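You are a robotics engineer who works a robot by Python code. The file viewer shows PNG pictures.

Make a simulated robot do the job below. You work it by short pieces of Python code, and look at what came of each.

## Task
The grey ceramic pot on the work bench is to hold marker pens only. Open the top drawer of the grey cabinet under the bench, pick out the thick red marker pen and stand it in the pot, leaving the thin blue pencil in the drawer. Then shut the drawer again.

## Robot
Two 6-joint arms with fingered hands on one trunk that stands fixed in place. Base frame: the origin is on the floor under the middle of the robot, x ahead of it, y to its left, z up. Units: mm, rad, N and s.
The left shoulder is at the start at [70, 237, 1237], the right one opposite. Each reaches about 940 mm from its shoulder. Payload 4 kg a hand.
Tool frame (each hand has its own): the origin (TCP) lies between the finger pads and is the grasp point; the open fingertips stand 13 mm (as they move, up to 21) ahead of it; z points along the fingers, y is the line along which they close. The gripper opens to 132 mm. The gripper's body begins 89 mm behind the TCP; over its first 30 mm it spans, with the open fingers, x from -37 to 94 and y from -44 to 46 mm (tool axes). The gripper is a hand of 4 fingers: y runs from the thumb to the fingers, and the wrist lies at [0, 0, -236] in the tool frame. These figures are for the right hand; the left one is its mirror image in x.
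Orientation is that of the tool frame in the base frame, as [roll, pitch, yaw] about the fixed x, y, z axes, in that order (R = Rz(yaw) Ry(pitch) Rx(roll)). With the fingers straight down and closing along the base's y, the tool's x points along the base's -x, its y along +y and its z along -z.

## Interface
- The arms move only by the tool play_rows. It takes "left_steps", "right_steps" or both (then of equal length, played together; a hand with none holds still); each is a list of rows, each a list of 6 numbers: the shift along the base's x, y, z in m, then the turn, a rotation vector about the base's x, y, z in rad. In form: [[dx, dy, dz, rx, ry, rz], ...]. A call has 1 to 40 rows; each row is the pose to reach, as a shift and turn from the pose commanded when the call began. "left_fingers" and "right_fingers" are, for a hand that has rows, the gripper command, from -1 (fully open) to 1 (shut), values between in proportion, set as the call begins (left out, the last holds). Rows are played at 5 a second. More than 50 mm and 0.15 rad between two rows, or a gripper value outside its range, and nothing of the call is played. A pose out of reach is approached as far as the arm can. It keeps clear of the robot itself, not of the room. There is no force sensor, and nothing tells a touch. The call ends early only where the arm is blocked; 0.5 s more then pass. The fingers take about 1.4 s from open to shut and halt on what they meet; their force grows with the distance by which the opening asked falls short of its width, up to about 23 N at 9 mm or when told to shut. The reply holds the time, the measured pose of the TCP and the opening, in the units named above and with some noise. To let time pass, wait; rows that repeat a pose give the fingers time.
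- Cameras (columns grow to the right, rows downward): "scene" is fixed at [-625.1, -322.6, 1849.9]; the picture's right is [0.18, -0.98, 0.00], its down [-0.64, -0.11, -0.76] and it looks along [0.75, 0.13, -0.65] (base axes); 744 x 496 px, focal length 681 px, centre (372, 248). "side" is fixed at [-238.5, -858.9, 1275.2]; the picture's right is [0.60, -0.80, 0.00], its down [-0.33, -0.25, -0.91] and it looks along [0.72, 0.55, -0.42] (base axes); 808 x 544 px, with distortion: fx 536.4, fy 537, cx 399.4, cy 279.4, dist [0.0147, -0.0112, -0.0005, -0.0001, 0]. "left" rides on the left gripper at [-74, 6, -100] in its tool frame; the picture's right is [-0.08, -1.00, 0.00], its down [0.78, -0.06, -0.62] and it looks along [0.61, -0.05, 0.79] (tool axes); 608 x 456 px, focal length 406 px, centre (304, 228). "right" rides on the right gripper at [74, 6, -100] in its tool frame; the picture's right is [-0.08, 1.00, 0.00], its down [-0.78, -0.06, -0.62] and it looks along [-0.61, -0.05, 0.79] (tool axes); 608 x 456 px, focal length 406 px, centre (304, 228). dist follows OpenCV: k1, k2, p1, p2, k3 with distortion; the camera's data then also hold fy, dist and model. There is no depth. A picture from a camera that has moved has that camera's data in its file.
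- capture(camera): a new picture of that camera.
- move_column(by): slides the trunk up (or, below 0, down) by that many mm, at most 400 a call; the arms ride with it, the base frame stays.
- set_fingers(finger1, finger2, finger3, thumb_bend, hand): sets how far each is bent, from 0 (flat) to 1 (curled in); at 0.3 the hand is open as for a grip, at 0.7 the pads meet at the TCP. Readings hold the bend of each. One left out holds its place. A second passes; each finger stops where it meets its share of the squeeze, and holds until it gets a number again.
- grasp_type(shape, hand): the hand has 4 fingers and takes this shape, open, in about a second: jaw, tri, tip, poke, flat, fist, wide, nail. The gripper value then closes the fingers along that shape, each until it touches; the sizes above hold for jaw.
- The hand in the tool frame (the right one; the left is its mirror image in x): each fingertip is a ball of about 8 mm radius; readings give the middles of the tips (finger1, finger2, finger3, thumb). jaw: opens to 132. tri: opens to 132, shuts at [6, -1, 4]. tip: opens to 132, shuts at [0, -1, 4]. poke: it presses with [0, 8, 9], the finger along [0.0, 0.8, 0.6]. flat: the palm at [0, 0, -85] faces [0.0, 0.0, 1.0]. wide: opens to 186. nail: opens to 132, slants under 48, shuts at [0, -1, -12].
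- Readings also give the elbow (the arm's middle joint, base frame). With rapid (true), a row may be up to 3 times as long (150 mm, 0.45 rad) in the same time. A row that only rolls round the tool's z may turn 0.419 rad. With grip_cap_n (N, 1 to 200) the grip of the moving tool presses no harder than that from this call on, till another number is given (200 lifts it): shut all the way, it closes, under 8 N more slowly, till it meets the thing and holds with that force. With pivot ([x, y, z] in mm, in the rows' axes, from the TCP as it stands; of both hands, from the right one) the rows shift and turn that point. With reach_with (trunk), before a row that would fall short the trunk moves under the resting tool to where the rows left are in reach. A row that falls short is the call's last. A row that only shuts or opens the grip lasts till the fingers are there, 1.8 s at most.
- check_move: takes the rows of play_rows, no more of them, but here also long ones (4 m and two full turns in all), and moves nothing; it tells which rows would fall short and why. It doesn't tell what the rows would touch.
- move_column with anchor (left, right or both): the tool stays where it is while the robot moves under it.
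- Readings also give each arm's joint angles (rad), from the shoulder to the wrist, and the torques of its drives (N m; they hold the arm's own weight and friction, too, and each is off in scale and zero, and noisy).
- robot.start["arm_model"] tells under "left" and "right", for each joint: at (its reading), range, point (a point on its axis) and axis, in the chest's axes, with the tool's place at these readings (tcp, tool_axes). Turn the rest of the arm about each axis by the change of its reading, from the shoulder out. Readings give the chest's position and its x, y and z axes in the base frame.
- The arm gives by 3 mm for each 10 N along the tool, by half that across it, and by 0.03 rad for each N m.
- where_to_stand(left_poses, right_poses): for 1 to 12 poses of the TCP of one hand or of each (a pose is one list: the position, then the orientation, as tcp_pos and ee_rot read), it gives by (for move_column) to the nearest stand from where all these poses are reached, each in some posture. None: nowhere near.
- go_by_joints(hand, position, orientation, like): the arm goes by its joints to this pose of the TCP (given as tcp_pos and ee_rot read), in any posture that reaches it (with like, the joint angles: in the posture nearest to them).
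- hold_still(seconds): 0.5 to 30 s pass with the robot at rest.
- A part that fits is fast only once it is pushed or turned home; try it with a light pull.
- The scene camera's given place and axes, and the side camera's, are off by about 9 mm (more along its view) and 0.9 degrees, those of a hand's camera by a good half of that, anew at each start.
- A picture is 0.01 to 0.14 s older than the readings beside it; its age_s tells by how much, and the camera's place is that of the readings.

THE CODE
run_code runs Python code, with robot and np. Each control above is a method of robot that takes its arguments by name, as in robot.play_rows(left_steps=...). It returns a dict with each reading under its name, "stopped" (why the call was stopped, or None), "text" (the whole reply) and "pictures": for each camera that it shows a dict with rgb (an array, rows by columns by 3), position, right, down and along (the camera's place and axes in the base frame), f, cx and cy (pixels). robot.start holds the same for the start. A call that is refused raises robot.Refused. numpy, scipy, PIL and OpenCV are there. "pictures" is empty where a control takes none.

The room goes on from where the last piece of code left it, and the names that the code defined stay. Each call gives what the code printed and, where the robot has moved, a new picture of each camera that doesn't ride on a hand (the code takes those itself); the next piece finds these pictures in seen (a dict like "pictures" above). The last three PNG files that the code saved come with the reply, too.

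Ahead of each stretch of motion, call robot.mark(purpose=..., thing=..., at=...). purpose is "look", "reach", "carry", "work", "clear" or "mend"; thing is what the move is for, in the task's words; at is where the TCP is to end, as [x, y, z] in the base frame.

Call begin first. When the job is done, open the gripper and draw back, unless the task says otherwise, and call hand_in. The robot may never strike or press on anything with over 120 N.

Request:
begin()

```text
The code runs in /workdir/runs/start0.
time: 0.0
left_tcp_pos: [435.9, 369.9, 1104.0]
left_ee_rot: [-3.141, 0.0, -3.14]
left_finger_gap: 131.6
left_shape: jaw
left_bend: [0.3, 0.3, 0.3, 0.3]
left_fingertips: [[-23.2, 74.4, 4.8], [0.4, 74.2, 4.8], [23.4, 73.9, 5.0], [0.4, -75.8, 3.4]]
left_joint angles: [-0.175, 2.463, 0.0, 2.103, -0.824, 1.002, -1.183]
left_joint torques: [11.83, 10.12, -1.29, -6.39, -0.25, 0.04, 0.02]
left_elbow: [151.3, 460.1, 1504.2]
right_tcp_pos: [371.9, -553.2, 1231.0]
right_ee_rot: [-3.141, -0.001, 3.141]
right_finger_gap: 132.2
right_shape: jaw
right_bend: [0.3, 0.3, 0.3, 0.3]
right_fingertips: [[22.5, 73.3, 5.0], [0.4, 74.3, 4.4], [-23.3, 74.0, 5.1], [0.3, -75.2, 3.6]]
right_joint angles: [0.459, 1.799, 0.0, 1.758, -1.258, 1.979, 1.768]
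right_joint torques: [6.83, 13.74, -1.03, -3.53, 0.23, 0.14, 0.02]
right_elbow: [62.9, -587.0, 1325.0]
trunk travel left (down, up): [-719.0, 221.0]
chest position: [-0.1, -0.5, 1236.3]
chest axes: [[1.0, 0.0, -0.0002], [0.0, 1.0, 0.0], [0.0002, 0.0, 1.0]]
at 0 s; pictures: scene, side
```

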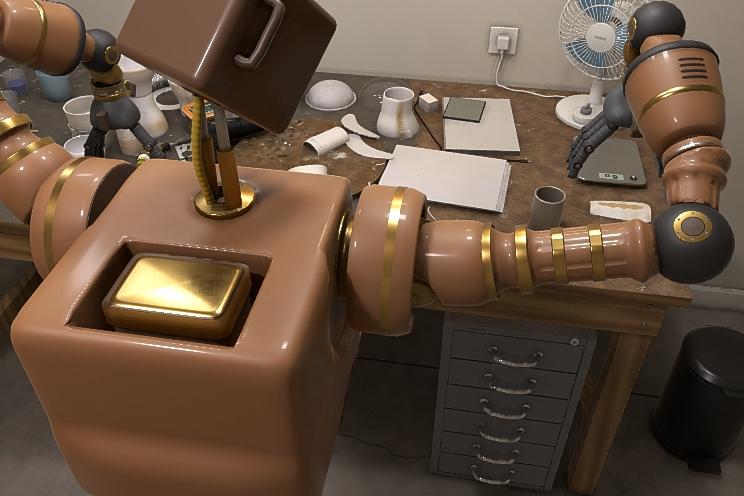

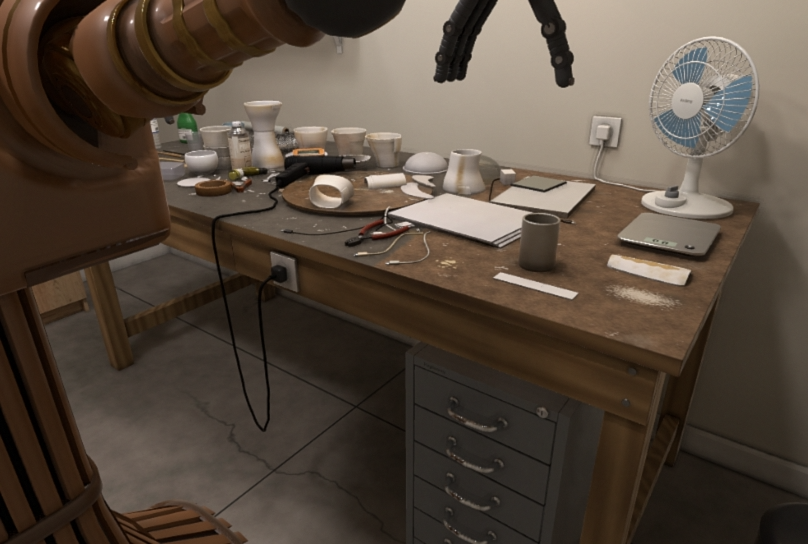

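```python
import numpy as np, cv2, json
from PIL import Image
print(robot.start.keys())
for k,v in robot.start['pictures'].items():
    print(k,{a:b for a,b in v.items() if a!='rgb'})
print(json.dumps(robot.start['arm_model'],default=lambda o:np.array(o).tolist()))
P={}
for c in ['scene','side','right','left']:
    r=robot.capture(camera=c)
    P[c]=r['pictures'][c]
    print(c,{a:b for a,b in P[c].items() if a!='rgb'})
def crop(p,box,s,name):
    im=Image.fromarray(p['rgb']).crop(box); im=im.resize((im.width*s,im.height*s),Image.BICUBIC); im.save(name)
crop(P['scene'],(400,270,680,496),4,'a.png')
crop(P['side'],(380,320,660,544),4,'b.png')
Image.fromarray(P['right']['rgb']).save('c.png')
```

```text
dict_keys(['stopped', 'text', 'time', 'left_tcp_pos', 'left_ee_rot', 'left_finger_gap', 'left_shape', 'left_bend', 'left_fingertips', 'left_joint angles', 'left_joint torques', 'left_elbow', 'right_tcp_pos', 'right_ee_rot', 'right_finger_gap', 'right_shape', 'right_bend', 'right_fingertips', 'right_joint angles', 'right_joint torques', 'right_elbow', 'trunk travel left (down, up)', 'chest position', 'chest axes', 'pictures', 'arm_model'])
scene {'position': array([-625.1, -322.6, 1849.9]), 'right': array([ 0.1756, -0.9845,  0.    ]), 'down': array([-0.6399, -0.1141, -0.76  ]), 'along': array([ 0.7482,  0.1334, -0.65  ]), 'f': 681.4, 'cx': 372.0, 'cy': 248.0, 'age_s': 0.058}
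right {'position': array([ 295.5, -547.4, 1330.1]), 'right': array([ 0.078 ,  0.9969, -0.001 ]), 'down': array([ 0.7857, -0.0608,  0.6156]), 'along': array([ 0.6136, -0.0488, -0.7881]), 'f': 405.5, 'cx': 304.0, 'cy': 228.0, 'age_s': 0.045}
left {'position': array([ 508.1,  375.6, 1205.3]), 'right': array([ 0.076 , -0.9971,  0.0015]), 'down': array([-0.7844, -0.0588,  0.6175]), 'along': array([-0.6156, -0.0481, -0.7865]), 'f': 405.5, 'cx': 304.0, 'cy': 228.0, 'age_s': 0.029}
side {'position': array([-238.5, -858.9, 1275.2]), 'right': array([ 0.6042, -0.7968,  0.    ]), 'down': array([-0.3314, -0.2513, -0.9094]), 'along': array([ 0.7246,  0.5494, -0.4159]), 'f': 536.4, 'cx': 399.4, 'cy': 279.4, 'fy': 537.0, 'dist': array([ 0.0147, -0.0112, -0.0005, -0.0001,  0.    ]), 'model': 'radial', 'age_s': 0.057}
{"left": {"at": [-0.17401, 2.46231, 0.0, 2.10295, -0.82432, 1.00269, -1.18298], "range": [[-1.15192, 2.96706], [-0.40143, 2.56563], [0.0, 0.0], [0.03491, 2.51327], [-2.86234, 2.86234], [-2.00713, 2.00713], [-3.00197, 3.00197]], "point": [[69.7, 163.8, 0.3], [69.7, 236.8, 0.3], [84.2, 304.3, 82.6], [148.7, 461.9, 269.5], [253.3, 444.0, 228.6], [434.6, 370.0, 103.7], [434.6, 370.0, 48.7]], "axis": [[0.0, -1.0, 0.0], [0.9849, 0.0, -0.1729], [0.0, 0.0, 0.0], [-0.1087, 0.778, -0.6188], [-0.7805, 0.3188, 0.5378], [0.3781, 0.9258, 0.0], [-0.0003, 0.0001, 1.0]], "slides": [false, false, false, false, false, false, false], "tcp": [434.7, 370.0, -132.7], "tool_axes": [[-1.0, 0.0, -0.0003], [0.0, 1.0, -0.0001], [0.0003, -0.0001, -1.0]]}, "right": {"at": [0.45832, 1.80013, 0.0, 1.75737, -1.25908, 1.97868, 1.76837], "range": [[-1.15192, 2.96706], [-0.40143, 2.56563], [0.0, 0.0], [0.03491, 2.51327], [-2.86234, 2.86234], [-2.00713, 2.00713], [-3.00197, 3.00197]], "point": [[69.7, -163.7, 0.3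], [69.7, -236.7, 0.3], [58.9, -341.4, 22.2], [61.7, -585.7, 87.2], [162.1, -595.9, 139.4], [371.1, -553.9, 231.7], [371.2, -554.0, 176.7]], "axis": [[0.0, -1.0, 0.0], [-0.8967, 0.0, -0.4427], [0.0, 0.0, 0.0], [-0.4311, 0.2274, 0.8732], [0.8998, 0.1807, 0.3971], [-0.1964, 0.9805, -0.001], [0.0007, -0.0009, -1.0]], "slides": [false, false, false, false, false, false, false], "tcp": [371.3, -554.1, -4.6], "tool_axes": [[-1.0, -0.0002, -0.0007], [-0.0002, 1.0, -0.0009], [0.0007, -0.0009, -1.0]]}}
scene {'position': array([-625.1, -322.6, 1849.9]), 'right': array([ 0.1756, -0.9845,  0.    ]), 'down': array([-0.6399, -0.1141, -0.76  ]), 'along': array([ 0.7482,  0.1334, -0.65  ]), 'f': 681.4, 'cx': 372.0, 'cy': 248.0, 'age_s': 0.058}
side {'position': array([-238.5, -858.9, 1275.2]), 'right': array([ 0.6042, -0.7968,  0.    ]), 'down': array([-0.3314, -0.2513, -0.9094]), 'along': array([ 0.7246,  0.5494, -0.4159]), 'f': 536.4, 'cx': 399.4, 'cy': 279.4, 'fy': 537.0, 'dist': array([ 0.0147, -0.0112, -0.0005, -0.0001,  0.    ]), 'model': 'radial', 'age_s': 0.057}
right {'position': array([ 295.5, -547.4, 1330.1]), 'right': array([ 0.078 ,  0.9969, -0.001 ]), 'down': array([ 0.7857, -0.0608,  0.6156]), 'along': array([ 0.6136, -0.0488, -0.7881]), 'f': 405.5, 'cx': 304.0, 'cy': 228.0, 'age_s': 0.045}
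left {'position': array([ 508.1,  375.6, 1205.3]), 'right': array([ 0.076 , -0.9971,  0.0015]), 'down': array([-0.7844, -0.0588,  0.6175]), 'along': array([-0.6156, -0.0481, -0.7865]), 'f': 405.5, 'cx': 304.0, 'cy': 228.0, 'age_s': 0.029}
at 0 s; pictures: a.png, b.png, c.png
```

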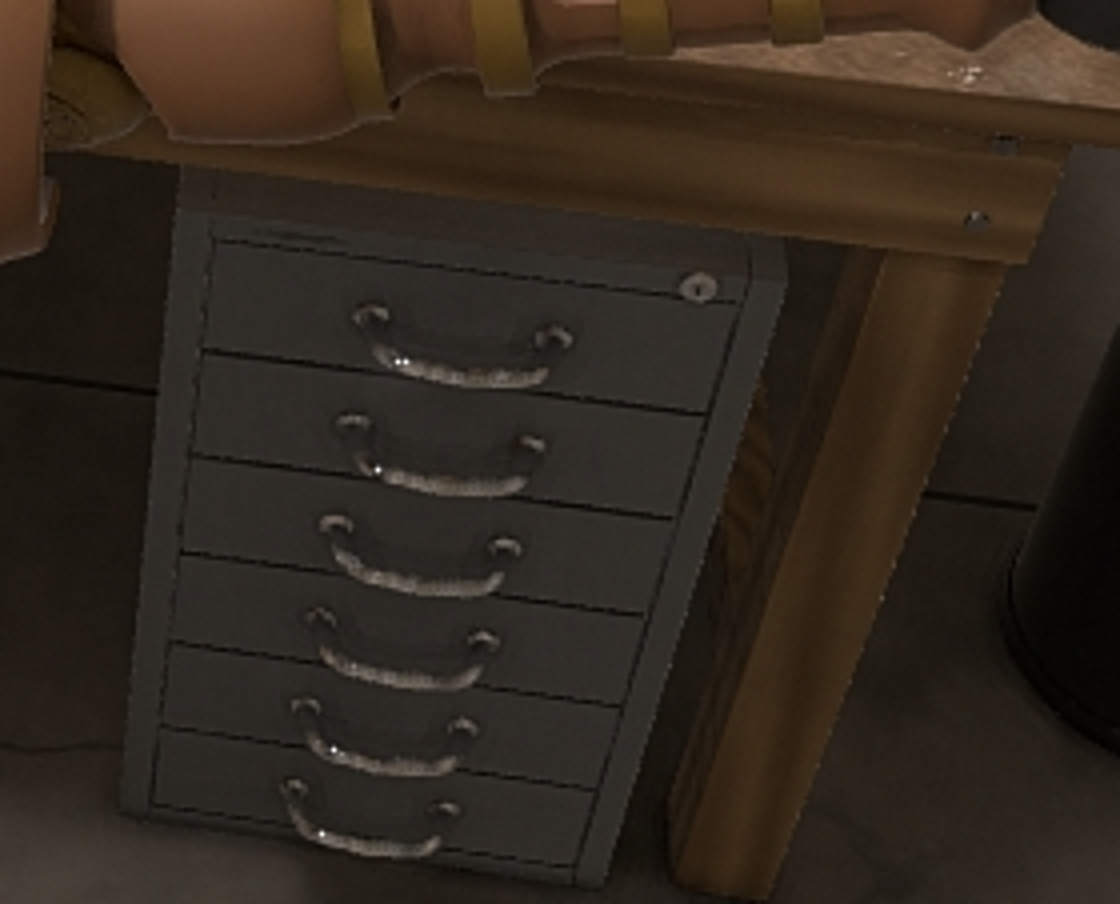

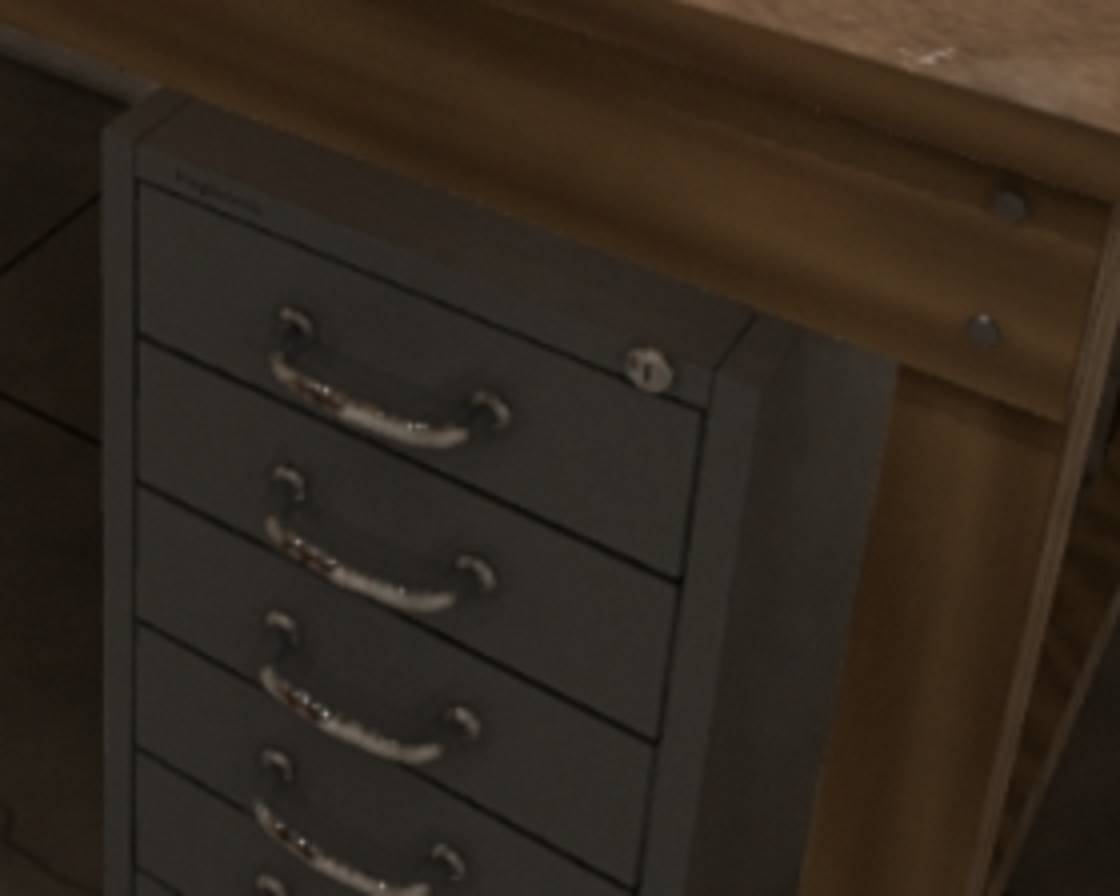

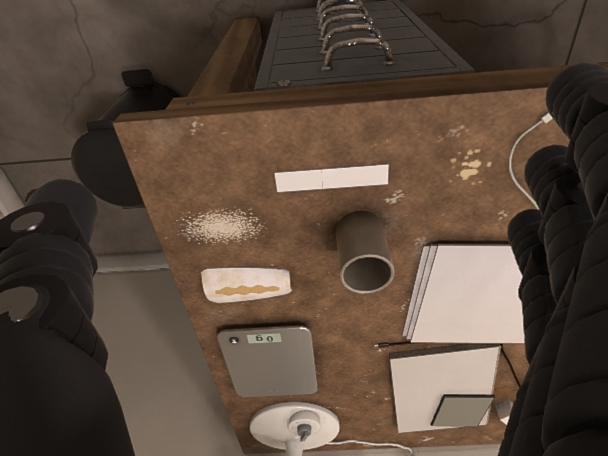

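```python
from PIL import ImageDraw
def avg(c,n=6):
    L=[robot.capture(camera=c)['pictures'][c] for i in range(n)]
    p=dict(L[0]); p['rgb']=np.mean([l['rgb'].astype(float) for l in L],0).astype(np.uint8)
    for k in ['position','right','down','along']: p[k]=np.mean([l[k] for l in L],0)
    return p
def crop(p,box,s,name,gam=1.0,grid=20,pts=None):
    a=(255*(p['rgb']/255.)**gam).astype(np.uint8)
    im=Image.fromarray(a).crop(box); im=im.resize((im.width*s,im.height*s),Image.BICUBIC)
    d=ImageDraw.Draw(im)
    if grid:
        for x in range(-(-box[0]//grid)*grid,box[2],grid):
            d.line([((x-box[0])*s,0),((x-box[0])*s,8)],fill=(255,255,0)); d.text(((x-box[0])*s+2,8),str(x),fill=(255,255,0))
        for y in range(-(-box[1]//grid)*grid,box[3],grid):
            d.line([(0,(y-box[1])*s),(8,(y-box[1])*s)],fill=(255,255,0)); d.text((10,(y-box[1])*s-4),str(y),fill=(255,255,0))
    if pts is not None:
        for u,v in pts:
            x=(u-box[0])*s;y=(v-box[1])*s
            d.ellipse([x-2,y-2,x+2,y+2],fill=(0,255,0))
    im.save(name)
for c in ['scene','side','right']: P[c]=avg(c)
crop(P['right'],(230,0,490,120),5,'a.png',0.7)
crop(P['right'],(100,100,440,420),3,'b.png',0.8)
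crop(P['side'],(470,180,770,400),4,'c.png',0.8)
```

```text
at 0 s; pictures: a.png, b.png, c.png
```

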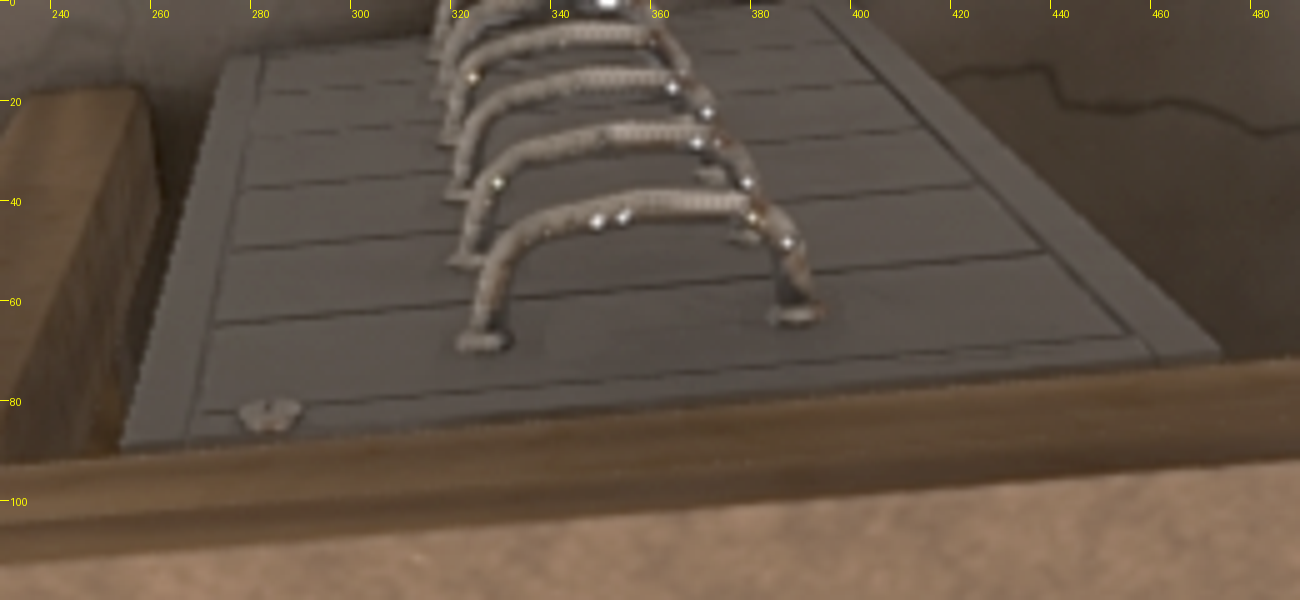

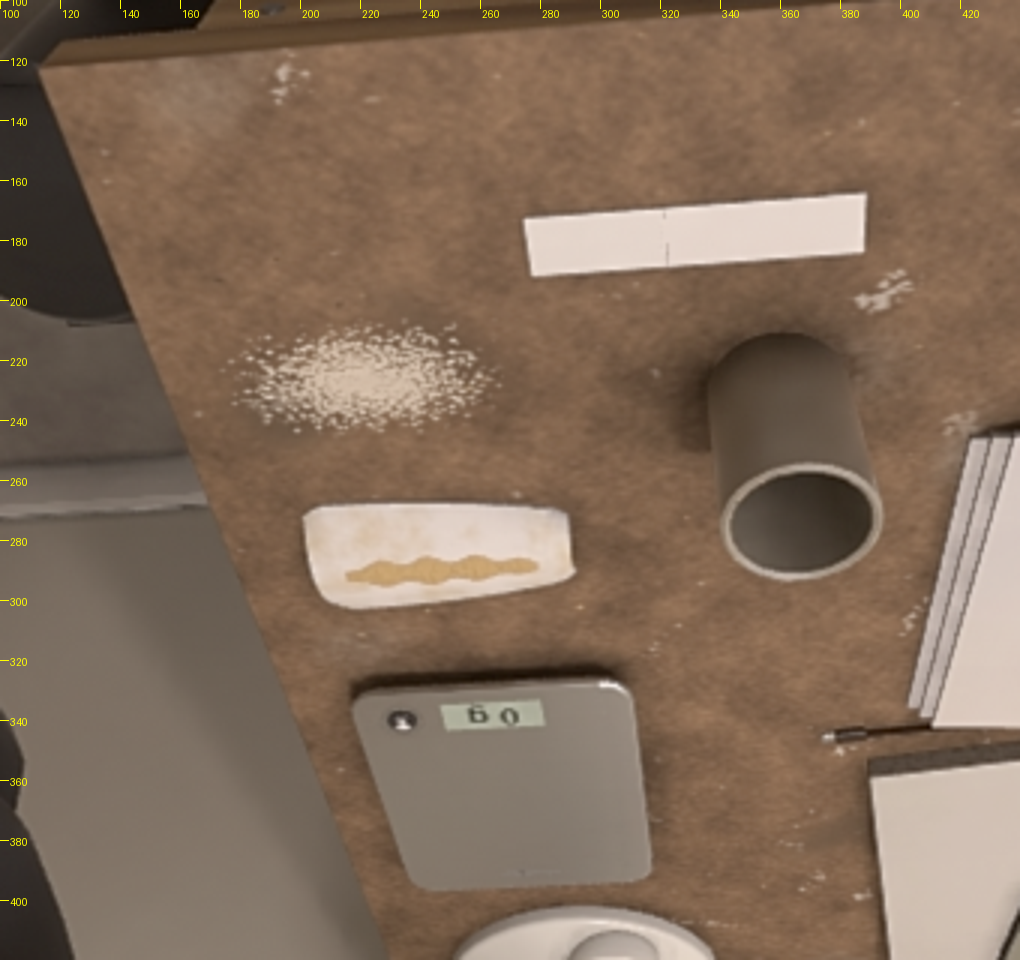

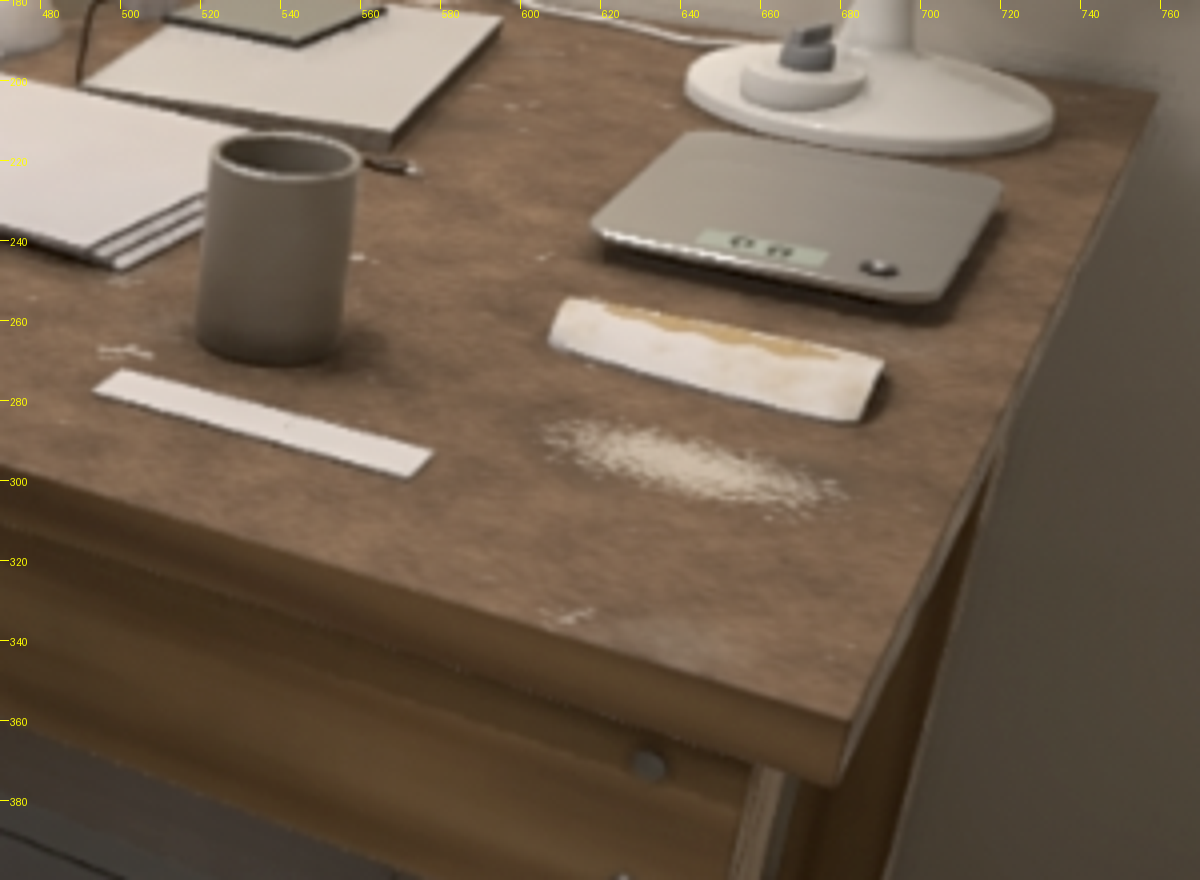

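```python
crop(P['scene'],(420,80,710,320),4,'a.png',0.8)
crop(P['scene'],(430,300,610,420),7,'b.png',0.6)
crop(P['side'],(395,330,585,480),6,'c.png',0.6)
```

```text
at 0 s; pictures: a.png, b.png, c.png
```

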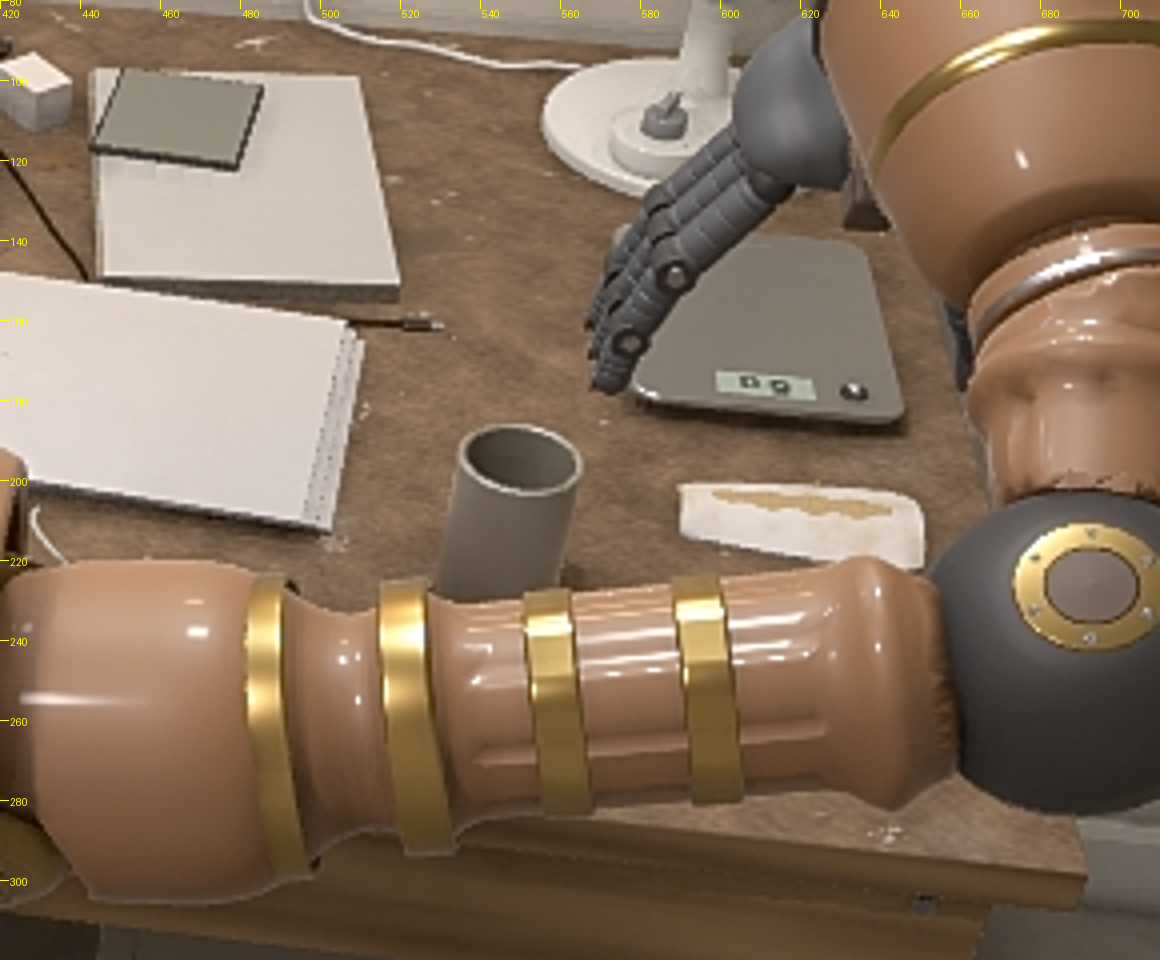

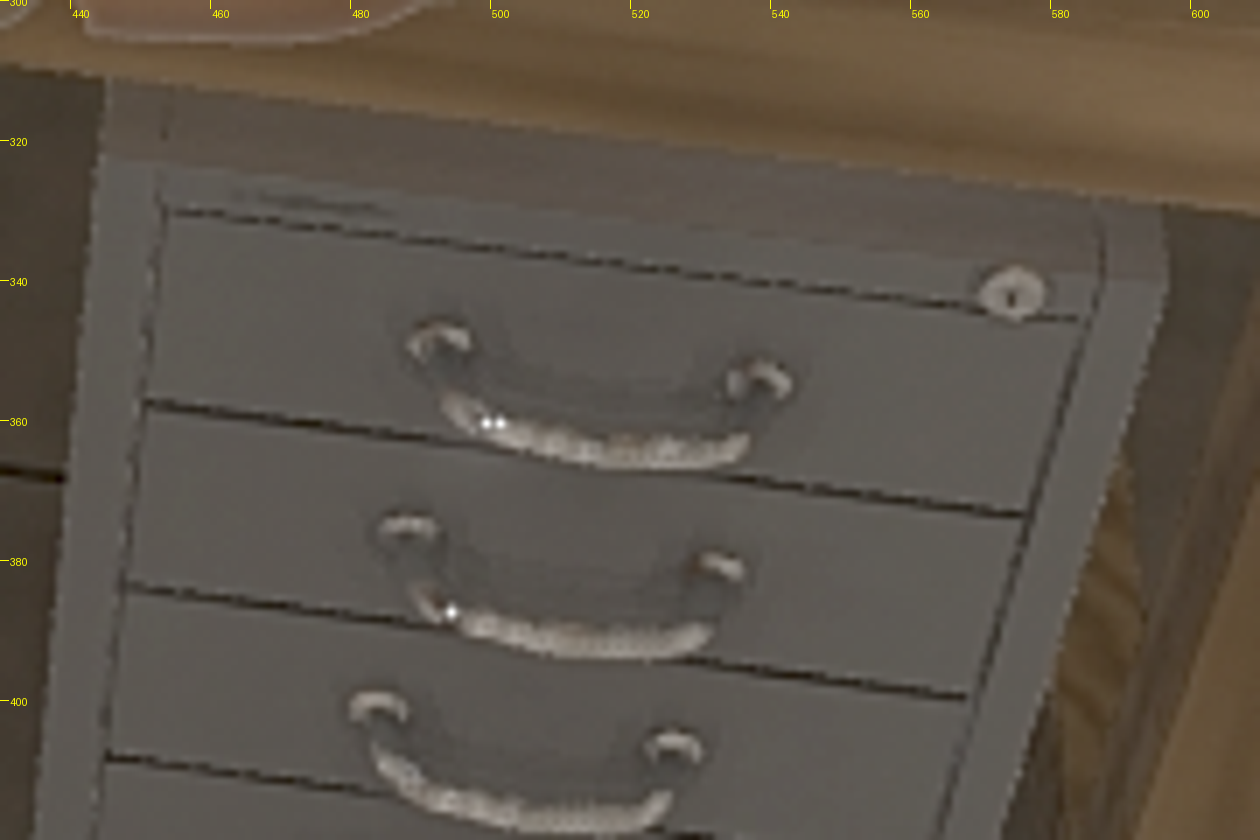

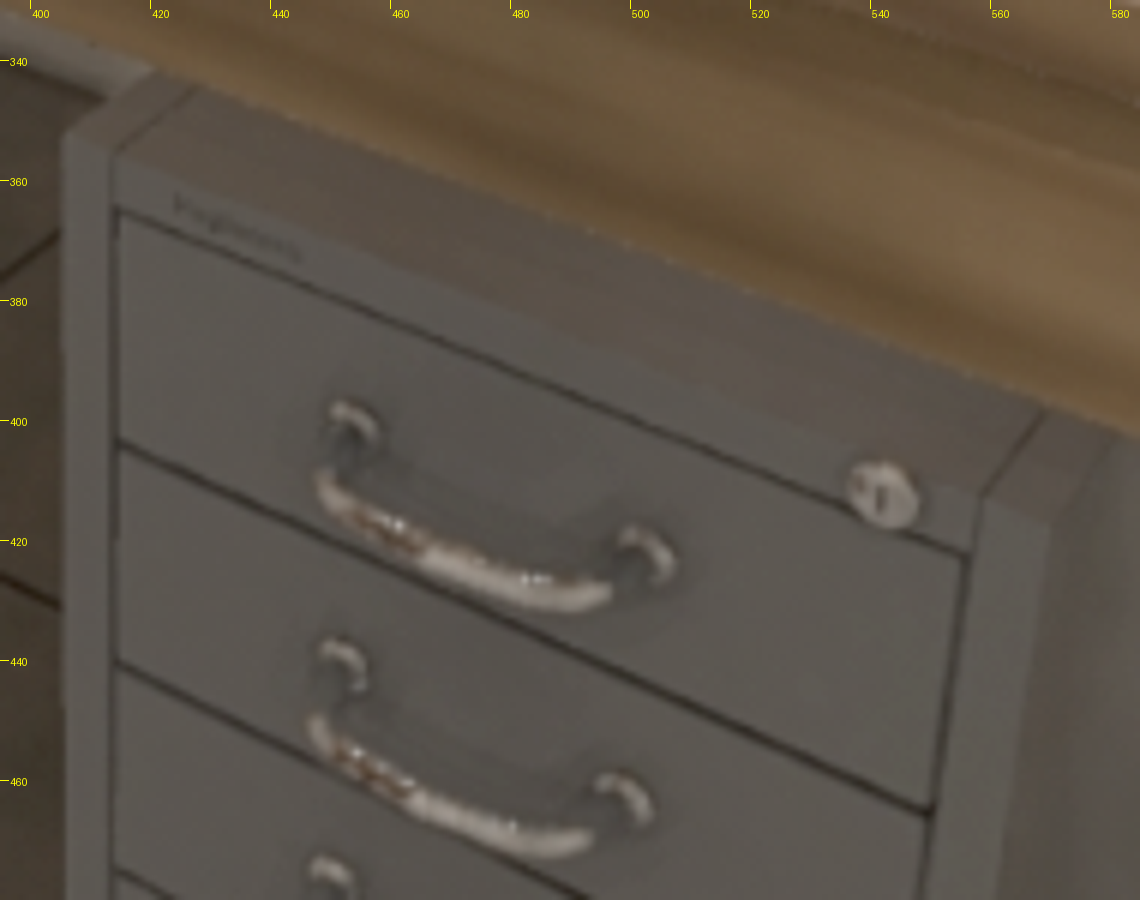

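```python
from scipy.optimize import least_squares
from scipy.spatial.transform import Rotation as Rot
def camR(p): return np.array([p['right'],p['down'],p['along']]).T
def proj(p,X,corr=None):
    X=np.atleast_2d(X).astype(float); R=camR(p); t=np.array(p['position'],float)
    if corr is not None:
        t=t+R@corr[:3]; R=R@Rot.from_rotvec(corr[3:]).as_matrix()
    c=(X-t)@R; x=c[:,0]/c[:,2]; y=c[:,1]/c[:,2]
    if 'dist' in p:
        k1,k2,p1,p2,k3=p['dist']; r2=x*x+y*y; g=1+k1*r2+k2*r2*r2+k3*r2**3
        x,y=x*g+2*p1*x*y+p2*(r2+2*x*x), y*g+p1*(r2+2*y*y)+2*p2*x*y
    return np.stack([p['f']*x+p['cx'],p.get('fy',p['f'])*y+p['cy']],1)
def ray(p,uv,corr=None):
    R=camR(p); t=np.array(p['position'],float)
    if corr is not None:
        t=t+R@corr[:3]; R=R@Rot.from_rotvec(corr[3:]).as_matrix()
    if 'dist' in p:
        K=np.array([[p['f'],0,p['cx']],[0,p['fy'],p['cy']],[0,0,1]])
        x,y=cv2.undistortPoints(np.array([[uv]],float),K,p['dist'])[0,0]
    else: x,y=(uv[0]-p['cx'])/p['f'],(uv[1]-p['cy'])/p['f']
    d=R@np.array([x,y,1]); return t,d/np.linalg.norm(d)
def onplane(p,uv,ax,val,corr=None):
    t,d=ray(p,uv,corr); return t+d*(val-t[ax])/d[ax]
def tri(rays):
    A=np.zeros((3,3));b=np.zeros(3)
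    for t,d in rays:
        M=np.eye(3)-np.outer(d,d);A+=M;b+=M@t
    return np.linalg.solve(A,b)
sa=lambda x,y:('scene',(420+x/4,80+y/4)); sb=lambda x,y:('scene',(430+x/7,300+y/7))
d1=lambda x,y:('side',(470+x/4,180+y/4)); d2=lambda x,y:('side',(395+x/6,330+y/6))
ra=lambda x,y:('right',(230+x/5,y/5)); rb=lambda x,y:('right',(100+x/3,100+y/3))
OBS={'tcorner':[sa(1087,875),d1(850,720),rb(38,68)],
'pot':[sa(520,459),d1(285,156),rb(802,521)],
'button':[sa(853,391),d1(879,267),rb(402,720)],
'disp':[sa(765,385),d1(762,247),rb(493,715)],
'cable':[sa(440,326),d1(420,172),rb(825,738)],
'book':[sa(399,284),d1(390,131),rb(870,776)],
'book2':[sa(358,77),d1(502,17)],
'lock':[sb(1012,294),d2(881,495),ra(269,413)],
'hL':[sb(440,343),d2(352,424),ra(795,315)],
'hR':[sb(760,381),d2(647,556),ra(483,341)],
'dTL':[sb(165,210),d2(117,209),ra(1130,335)],
'dTR':[sb(1088,320),d2(968,556),ra(197,413)],
'dBL':[sb(146,403),d2(117,443),ra(1042,252)],
'dBR':[sb(1027,515),d2(932,814),ra(214,325)],
'cTL':[sb(98,155),d2(63,137),ra(1222,351)],
'cTR':[sb(1167,285),d2(1048,525),ra(120,447)],
's1':[d1(93,391),rb(866,193)],'s2':[d1(123,369),rb(864,252)],'s3':[d1(434,454),rb(532,276)],'s4':[d1(410,478),rb(524,219)],
'cBR':[('scene',(550.8,491.5)),ra(228,57)],
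}
CAM={'scene':'scene','side':'side','right':'right'}
def BA(extra=None,verbose=True):
    names=list(OBS); cs=['scene','side','right']
    X0=np.array([tri([ray(P[c],uv) for c,uv in OBS[n]]) for n in names])
    def un(v): return {c:v[6*i:6*i+6] for i,c in enumerate(cs)},dict(zip(names,v[18:].reshape(-1,3)))
    def res(v):
        C,X=un(v); r=[]
        for n in names:
            for c,uv in OBS[n]: r+=list((proj(P[c],X[n],C[CAM[c]])[0]-uv)/0.6)
        for c in cs:
            k=0.55 if c=='right' else 1
            r+=list(C[c][:3]/(k*np.array([5,5,8])))+list(C[c][3:]/(k*0.009))
        for s in ['s1','s2','s3','s4']: r.append((X[s][2]-X['tcorner'][2])/1.0)
        r+=[(X['dTL'][2]-X['dTR'][2])/.5,(X['dBL'][2]-X['dBR'][2])/.5,(X['hL'][2]-X['hR'][2])/.5]
        r+=list((X['dTL'][:2]-X['dBL'][:2])/.5)+list((X['dTR'][:2]-X['dBR'][:2])/.5)+list((X['cTR'][:2]-X['cBR'][:2])/2)
        r.append(X['cBR'][2]/4)
        if extra: r+=extra(C,X)
        return np.array(r)
    s=least_squares(res,np.r_[np.zeros(18),X0.ravel()],loss='soft_l1',x_scale='jac')
    C,X=un(s.x)
    if verbose:
        for c in cs: print(c,np.round(C[c],4))
        for n,x0 in zip(names,X0): print(n,np.round(X[n],1),np.round(x0,0),[np.round(proj(P[c],X[n],C[CAM[c]])[0]-uv,1).tolist() for c,uv in OBS[n]])
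    return C,X
np.set_printoptions(suppress=True,linewidth=160)
C,X=BA()
# fingertips in the side view
st=robot.start
def Rof(e): return Rot.from_euler('xyz',e).as_matrix()
tips=np.array(st['right_tcp_pos'])+np.array(st['right_fingertips'])@Rof(st['right_ee_rot']).T
print(proj(P['side'],tips,C['side']),proj(P['scene'],tips,C['scene']))
crop(P['side'],(410,0,600,110),6,'a.png',0.6,pts=proj(P['side'],tips,C['side']))
crop(P['scene'],(550,110,690,200),8,'b.png',0.6,pts=proj(P['scene'],tips,C['scene']))
Image.fromarray(P['left']['rgb']).save('c.png')
```

```text
scene [ 0.1588  0.3585 -2.4737  0.0066 -0.0023  0.003 ]
side [-2.2641  1.131  -9.4925 -0.0104 -0.0037  0.0078]
right [0.1815 0.5674 5.6187 0.0015 0.002  0.0009]
tcorner [ 481.8 -793.6  860.1] [ 473. -792.  872.] [[0.1, -0.2], [-0.1, -0.2], [-0.1, -0.1]]
pot [ 670.3 -494.7  952.3] [ 656. -498.  964.] [[-0.2, 0.6], [-0.1, -0.1], [-0.1, 0.2]]
button [ 891.3 -718.2  877.1] [ 864. -716.  896.] [[0.4, 0.0], [-0.1, 0.0], [0.2, 0.0]]
disp [ 892.7 -664.1  875.2] [ 864. -663.  895.] [[-0.0, -0.2], [0.1, -0.0], [0.0, -0.2]]
cable [ 956.3 -463.6  857.1] [ 926. -469.  877.] [[-0.2, -0.3], [-0.1, -0.1], [-0.3, -0.2]]
book [ 979.7 -435.4  870.6] [ 949. -441.  890.] [[0.1, 0.2], [0.3, -0.1], [0.3, -0.0]]
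book2 [1271.3 -401.6  870. ] [1219. -410.  894.] [[0.1, -0.1], [-0.1, 0.1]]
lock [ 517.8 -596.9  650.7] [ 509. -599.  666.] [[-0.1, -0.1], [0.3, 0.0], [0.2, -0.2]]
hL [ 517.9 -414.   590.8] [ 510. -419.  606.] [[0.1, -0.3], [0.3, 0.4], [0.5, -0.1]]
hR [ 518.3 -523.6  590.8] [ 510. -527.  606.] [[0.2, 0.1], [0.1, -0.1], [0.1, -0.0]]
dTL [ 518.5 -314.7  638.7] [ 512. -320.  651.] [[0.1, -0.1], [-0.0, -0.3], [-0.7, -0.1]]
dTR [ 520.7 -623.1  638.8] [ 511. -625.  655.] [[-0.5, 0.1], [-0.2, 0.1], [-0.5, 0.5]]
dBL [ 518.5 -314.9  537.5] [ 512. -322.  552.] [[-0.0, 0.1], [-0.1, -0.2], [0.5, -0.0]]
dBR [ 520.8 -623.1  537.5] [ 512. -625.  555.] [[0.0, -0.0], [-0.5, 0.3], [-0.3, 0.2]]
cTL [ 520.1 -289.9  657.9] [ 513. -296.  670.] [[0.0, 0.5], [-0.1, -0.3], [-0.1, 0.1]]
cTR [ 521.4 -645.8  661. ] [ 512. -647.  676.] [[0.1, -0.3], [0.6, 0.1], [0.3, -0.3]]
s1 [ 565.4 -457.6  860.3] [ 555. -464.  880.] [[-0.2, 0.2], [-0.1, 0.1]]
s2 [ 595.5 -457.   860.3] [ 584. -463.  880.] [[-0.3, 0.1], [-0.1, 0.1]]
s3 [ 596.2 -606.2  860.2] [ 586. -608.  879.] [[0.3, -0.1], [0.2, -0.1]]
s4 [ 566.6 -606.4  860.4] [ 557. -608.  879.] [[-0.0, 0.2], [0.0, 0.1]]
cBR [ 521.5 -646.8    1.4] [ 522. -655.  -18.] [[-0.4, 0.1], [-0.1, 0.1]]
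[[444.90773775  72.81126877]
 [453.79210456  71.08603744]
 [463.73195177  70.48036723]
 [569.10420918  75.20123462]] [[572.2039929  171.43015414]
 [571.05407666 163.75778316]
 [570.54412355 156.52500763]
 [665.01933535 171.84933168]]
at 0 s; pictures: a.png, b.png, c.png
```

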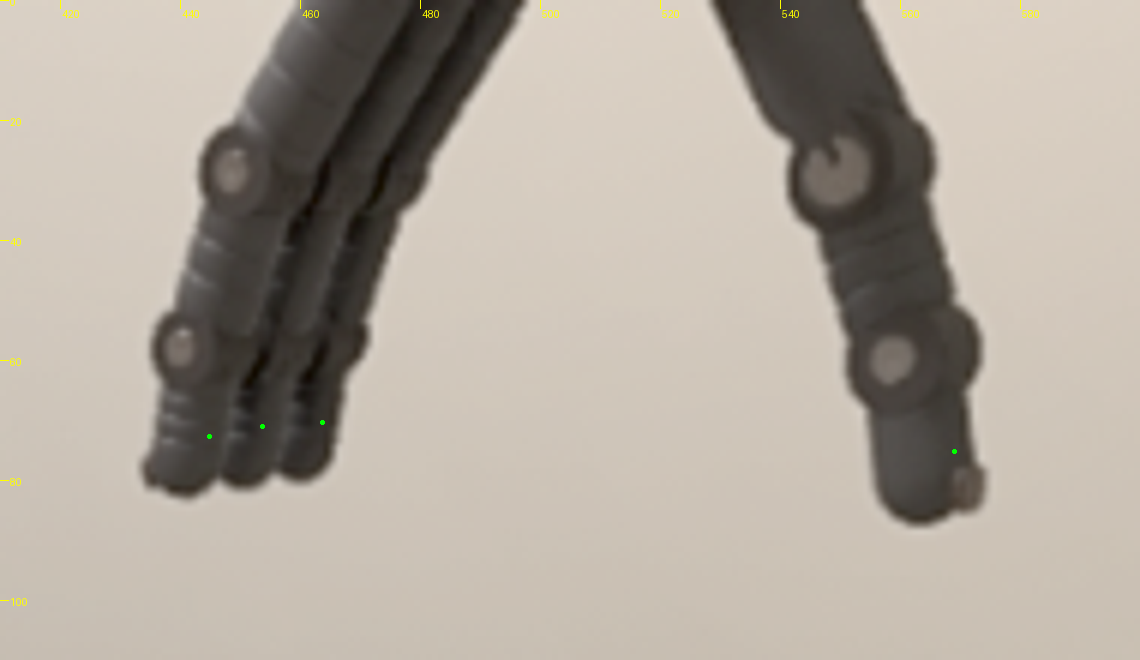

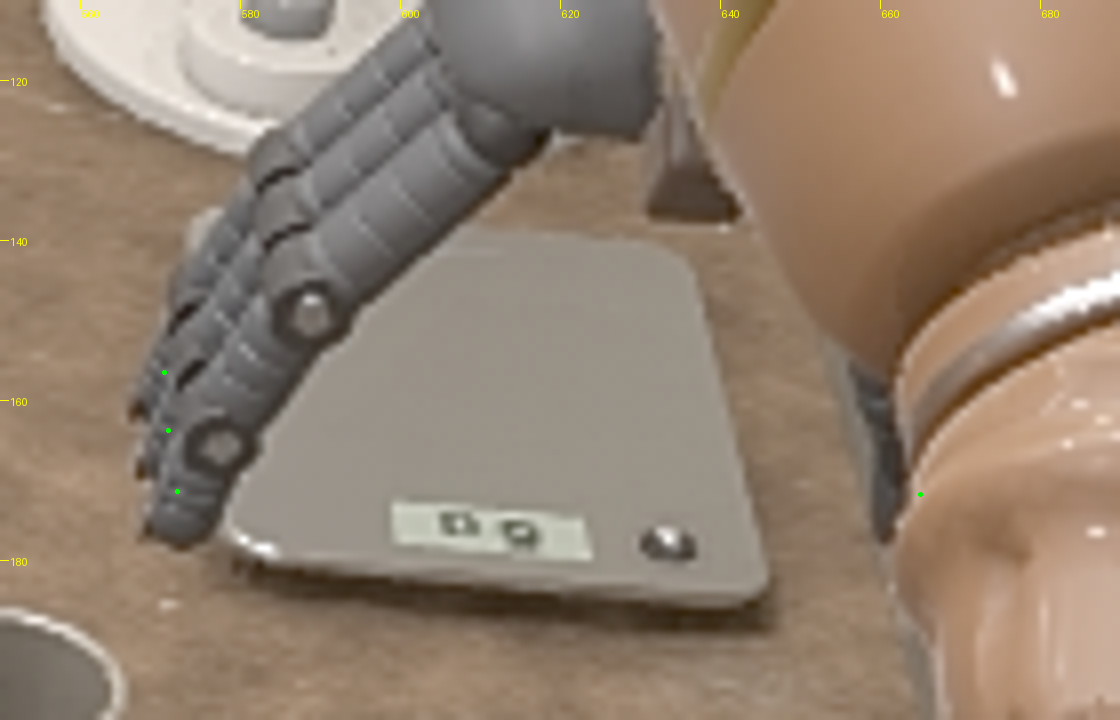

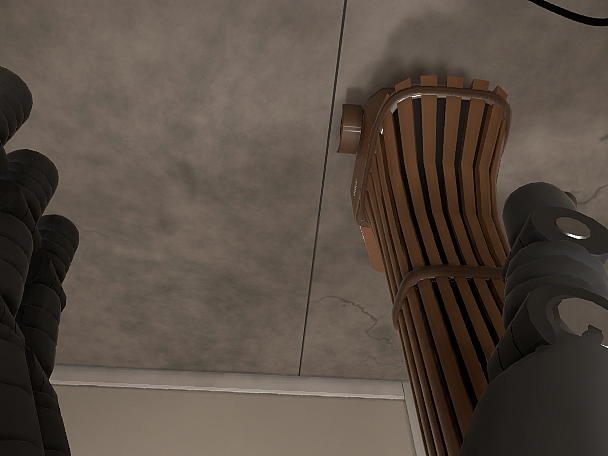

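```python
KN=[('side',tips[0],(440.7,77.3)),('side',tips[1],(450.7,76.3)),('side',tips[2],(460.2,75)),('side',tips[3],(563,81)),('scene',tips[0],(572.7,175))]
def extra(C,X):
    r=[]
    for c,x,uv in KN: r+=list((proj(P[c],x,C[c])[0]-uv)/0.9)
    return r
C,X=BA(extra)
print(extra(C,X))
zh=(X['hL'][2]+X['hR'][2])/2
for o in [ra(490,290),ra(510,245),ra(560,222),ra(640,205),ra(720,203),ra(765,215),ra(790,250),ra(640,192),ra(640,219),sb(590,450),d2(470,578)]:
    print(o[0],np.round(onplane(P[o[0]],o[1],2,zh,C[o[0]]),1))
for o in [rb(721,525),rb(883,517),rb(802,462),rb(802,579),rb(730,525),rb(873,517)]:
    print(np.round(onplane(P[o[0]],o[1],2,X['pot'][2],C[o[0]]),1))
print(np.round(onplane(P['right'],(560,89.5),2,X['tcorner'][2],C['right']),1),np.round(onplane(P['right'],(490,92),2,X['tcorner'][2],C['right']),1))
```

```text
scene [-3.3221 -0.4204 -8.927   0.01   -0.0004  0.0014]
side [  2.5265  -1.3182 -14.1104  -0.0082  -0.0043   0.007 ]
right [-0.6681  8.2225  3.7832 -0.0003  0.0016  0.0005]
tcorner [ 489.2 -797.5  862.4] [ 473. -792.  872.] [[0.4, -0.2], [-0.2, -0.3], [-0.1, -0.1]]
pot [ 679.2 -495.7  955.5] [ 656. -498.  964.] [[-0.1, 0.3], [-0.2, -0.1], [-0.2, 0.2]]
button [ 902.3 -721.2  880.3] [ 864. -716.  896.] [[0.4, 0.1], [-0.1, 0.0], [0.2, 0.0]]
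disp [ 903.6 -666.7  878.5] [ 864. -663.  895.] [[0.0, -0.2], [0.1, -0.0], [0.1, -0.2]]
cable [ 967.  -464.5  860.7] [ 926. -469.  877.] [[-0.2, -0.3], [-0.1, -0.0], [-0.3, -0.2]]
book [ 990.5 -436.   874.4] [ 949. -441.  890.] [[0.1, 0.2], [0.3, -0.1], [0.3, -0.0]]
book2 [1284.  -402.   874.8] [1219. -410.  894.] [[0.1, -0.1], [-0.1, 0.1]]
lock [ 525.7 -599.   651.4] [ 509. -599.  666.] [[-0.0, -0.1], [0.3, -0.0], [0.2, -0.2]]
hL [ 525.7 -414.7  591.3] [ 510. -419.  606.] [[0.1, -0.3], [0.4, 0.4], [0.5, -0.1]]
hR [ 526.2 -525.1  591.2] [ 510. -527.  606.] [[0.2, 0.1], [0.1, -0.2], [0.1, -0.0]]
dTL [ 526.2 -314.6  639.5] [ 512. -320.  651.] [[0.1, -0.1], [0.0, -0.2], [-0.8, -0.1]]
dTR [ 528.6 -625.5  639.5] [ 511. -625.  655.] [[-0.5, 0.1], [-0.2, 0.0], [-0.5, 0.5]]
dBL [ 526.3 -314.8  537.7] [ 512. -322.  552.] [[-0.1, 0.1], [-0.0, -0.2], [0.5, -0.1]]
dBR [ 528.7 -625.5  537.7] [ 512. -625.  555.] [[0.0, 0.1], [-0.4, 0.2], [-0.3, 0.1]]
cTL [ 527.7 -289.6  659. ] [ 513. -296.  670.] [[-0.0, 0.4], [-0.1, -0.2], [-0.1, 0.1]]
cTR [ 529.4 -648.3  661.7] [ 512. -647.  676.] [[0.1, -0.2], [0.5, 0.1], [0.3, -0.3]]
s1 [ 573.5 -458.3  862.6] [ 555. -464.  880.] [[-0.3, 0.3], [-0.1, 0.2]]
s2 [ 603.8 -457.8  862.6] [ 584. -463.  880.] [[-0.3, 0.2], [-0.1, 0.2]]
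s3 [ 604.7 -608.4  862.5] [ 586. -608.  879.] [[0.2, -0.0], [0.2, -0.1]]
s4 [ 574.8 -608.6  862.7] [ 557. -608.  879.] [[-0.1, 0.3], [-0.0, 0.1]]
cBR [ 529.5 -649.5    1.3] [ 522. -655.  -18.] [[-0.4, 0.1], [-0.1, 0.0]]
[np.float64(0.5978091219784195), np.float64(0.3992632797750812), np.float64(-0.606998152255566), np.float64(-0.47406113712391906), np.float64(-0.08837668059337982), np.float64(0.21841317268976151), np.float64(1.0174612519439405), np.float64(-0.5741416655196948), np.float64(-0.9554234580425852), np.float64(0.06298990322951188)]
right [ 509.1 -522.2  591.3]
right [ 494.8 -514.7  591.3]
right [ 488.7 -497.4  591.3]
right [ 485.4 -470.1  591.3]
right [ 486.8 -442.9  591.3]
right [ 491.9 -427.5  591.3]
right [ 503.9 -418.4  591.3]
right [ 481.2 -470.1  591.3]
right [ 489.8 -470.1  591.3]
scene [ 484.9 -467.1  591.3]
side [ 482.4 -485.1  591.3]
[ 678.5 -530.4  955.5]
[ 679.1 -460.9  955.5]
[ 644.7 -496.1  955.5]
[ 715.2 -494.8  955.5]
[ 678.8 -526.5  955.5]
[ 678.7 -465.1  955.5]
[ 489.9 -264.9  862.4] [ 486.6 -345.3  862.4]
at 0 s; pictures: none, as the robot has not moved
```

```python
AM=robot.start['arm_model']['right']
def fk(q,chest=np.array([0,0,1236.5]),full=False):
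    R=np.eye(3);t=np.zeros(3);pts=[]
    for i in range(7):
        a=np.array(AM['axis'][i],float);p=np.array(AM['point'][i],float)
        pts.append(R@p+t+chest)
        if np.linalg.norm(a)<.5: continue
        Ri=Rot.from_rotvec(a/np.linalg.norm(a)*(q[i]-AM['at'][i])).as_matrix()
        t=R@(p-Ri@p)+t;R=R@Ri
    out=(R@np.array(AM['tcp'])+t+chest,R@np.array(AM['tool_axes']).T)
    return out+(np.array(pts),) if full else out
IDX=[0,1,3,4,5,6]
def ik(p,R,q0,chest=np.array([0,0,1236.5])):
    def f(v):
        q=np.zeros(7);q[IDX]=v;pp,RR=fk(q,chest)
        return np.r_[(pp-p)/200,Rot.from_matrix(RR@R.T).as_rotvec()]
    s=least_squares(f,np.array(q0)[IDX]);q=np.zeros(7);q[IDX]=s.x
    return q,np.linalg.norm(s.fun)
def Rhandle(t):
    t=np.radians(t);z=np.array([np.cos(t),0,-np.sin(t)]);x=np.array([0,1.,0]);return np.array([x,np.cross(z,x),z]).T
from scipy.interpolate import CubicSpline
from scipy.spatial.transform import Slerp
def path(ps,Rs,step=38,astep=0.11,ease=True,nmin=3):
    ps=np.array(ps,float);Q=Rot.from_matrix(np.array(Rs))
    seg=[max(np.linalg.norm(ps[i+1]-ps[i])/step,(Q[i+1]*Q[i].inv()).magnitude()/astep,1e-3) for i in range(len(ps)-1)]
    s=np.r_[0,np.cumsum(seg)]
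    from scipy.interpolate import PchipInterpolator
    cs=PchipInterpolator(s,ps);sl=Slerp(s,Q)
    n=max(nmin,int(np.ceil(s[-1]))+(2 if ease else 0))
    w=np.ones(n)
    if ease and n>=5: w[0]=w[-1]=.35;w[1]=w[-2]=.75
    u=np.minimum(np.cumsum(w)/w.sum()*s[-1],s[-1])
    return [(cs(x),sl(x).as_matrix()) for x in u]
def rows(poses,p0,R0):
    return [list(map(float,np.r_[(p-p0)/1000,Rot.from_matrix(R@R0.T).as_rotvec()])) for p,R in poses]
def sim(poses,q0,every=2,chest=np.array([0,0,1236.5])):
    q=np.array(q0)
    for i,(p,R) in enumerate(poses):
        q,e=ik(p,R,q,chest)
        if i%every==0 or i==len(poses)-1:
            pts=fk(q,chest,True)[2];print(i,np.round(p),np.round(q,2),round(e,3),'elb',np.round(pts[3]),'wr',np.round(pts[5]))
    return q
cur_p=np.array(st['right_tcp_pos']);cur_R=Rof(st['right_ee_rot']);cur_q=np.array(st['right_joint angles'])
Rh=Rhandle(20);bar=np.array([484,-470,591.])
pre=bar-Rh[:,2]*75
ps=path([cur_p,[350,-510,900],pre],[cur_R,Slerp([0,1],Rot.from_matrix([cur_R,Rh]))(.5).as_matrix(),Rh])
q=sim(ps,cur_q)
print(robot.check_move(right_steps=rows(ps,cur_p,cur_R))['text'])
q=sim([(bar+Rh[:,2]*8-np.array([d,0,0]),Rh) for d in range(0,350,50)],q,1)
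```

```text
0 [ 369. -552. 1218.] [ 0.63  1.57  0.    1.78 -1.4   2.18  1.86] 0.019 elb [  95. -595. 1255.] wr [ 371. -555. 1455.]
2 [ 360. -543. 1151.] [ 0.46  1.57  0.    1.78 -1.38  2.06  1.99] 0.242 elb [  98. -595. 1251.] wr [ 403. -556. 1401.]
4 [ 354. -534. 1078.] [ 0.24  1.57  0.    1.77 -1.37  1.86  2.1 ] 0.443 elb [ 100. -595. 1244.] wr [ 431. -558. 1325.]
6 [ 351. -524. 1006.] [-0.    1.57  0.    1.75 -1.36  1.6   2.16] 0.582 elb [ 101. -595. 1237.] wr [ 443. -566. 1236.]
8 [ 350. -515.  936.] [-0.28  1.57  0.    1.66 -1.23  1.26  2.09] 0.66 elb [ 100. -595. 1228.] wr [ 430. -595. 1135.]
10 [ 351. -506.  869.] [-1.05  1.57  0.    1.46  0.37  0.82  0.49] 0.608 elb [  85. -595. 1210.] wr [ 252. -665.  918.]
12 [ 358. -497.  804.] [-1.28  1.57  0.    1.8   1.46  0.7  -0.53] 0.289 elb [  79. -595. 1207.] wr [ 177. -549.  882.]
14 [ 372. -488.  740.] [-1.03  1.26  0.    1.81  1.36  0.36 -0.51] 0.0 elb [  -7. -578. 1154.] wr [ 179. -530.  871.]
16 [ 390. -479.  679.] [-0.69  0.76  0.    1.59  0.35  0.23  0.23] 0.0 elb [ -71. -485. 1017.] wr [ 181. -503.  785.]
18 [ 409. -472.  627.] [-0.5   0.53  0.    1.33  0.14  0.36  0.37] 0.0 elb [ -50. -419.  951.] wr [ 189. -476.  712.]
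19 [ 414. -470.  617.] [-0.46  0.5   0.    1.27  0.14  0.4   0.37] 0.0 elb [ -42. -408.  941.] wr [ 191. -470.  697.]
right hand would fall short: row 1, 2, 3, 4, 5, 6, 7, 8, 9, 10, 11, 12, 13, 14, 15, 16, 17, 18, 19, 20 (row 1: joint 5 at its end (1 is at the shoulder); short by 10.0 mm and 0.017 rad; another posture of the arm reaches the last pose; with reach_with the robot looks for a place from which the rows are in reach)
right fingertips at the last pose, as now bent (base frame): [[443.0, -448.0, 685.0], [443.0, -471.0, 685.0], [443.0, -494.0, 686.0], [391.0, -471.0, 546.0]]
0 [ 492. -470.  588.] [-0.18  0.42  0.    0.99 -0.16  0.43  0.56] 0.0 elb [  41. -383.  909.] wr [ 269. -470.  669.]
1 [ 442. -470.  588.] [-0.32  0.44  0.    1.08 -0.03  0.46  0.47] 0.0 elb [  -1. -390.  919.] wr [ 219. -470.  669.]
2 [ 392. -470.  588.] [-0.44  0.46  0.    1.15  0.08  0.5   0.39] 0.0 elb [ -37. -395.  932.] wr [ 169. -470.  669.]
3 [ 342. -470.  588.] [-0.54  0.47  0.    1.18  0.16  0.57  0.32] 0.0 elb [ -69. -399.  947.] wr [ 119. -470.  669.]
4 [ 292. -470.  588.] [-0.64  0.47  0.    1.2   0.22  0.64  0.28] 0.0 elb [ -95. -400.  962.] wr [  69. -470.  669.]
5 [ 242. -470.  588.] [-0.72  0.47  0.    1.18  0.25  0.73  0.26] 0.0 elb [-117. -399.  975.] wr [  19. -470.  669.]
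6 [ 192. -470.  588.] [-0.78  0.46  0.    1.15  0.25  0.83  0.25] 0.0 elb [-135. -395.  987.] wr [ -31. -470.  669.]
at 0 s; pictures: scene, side
```

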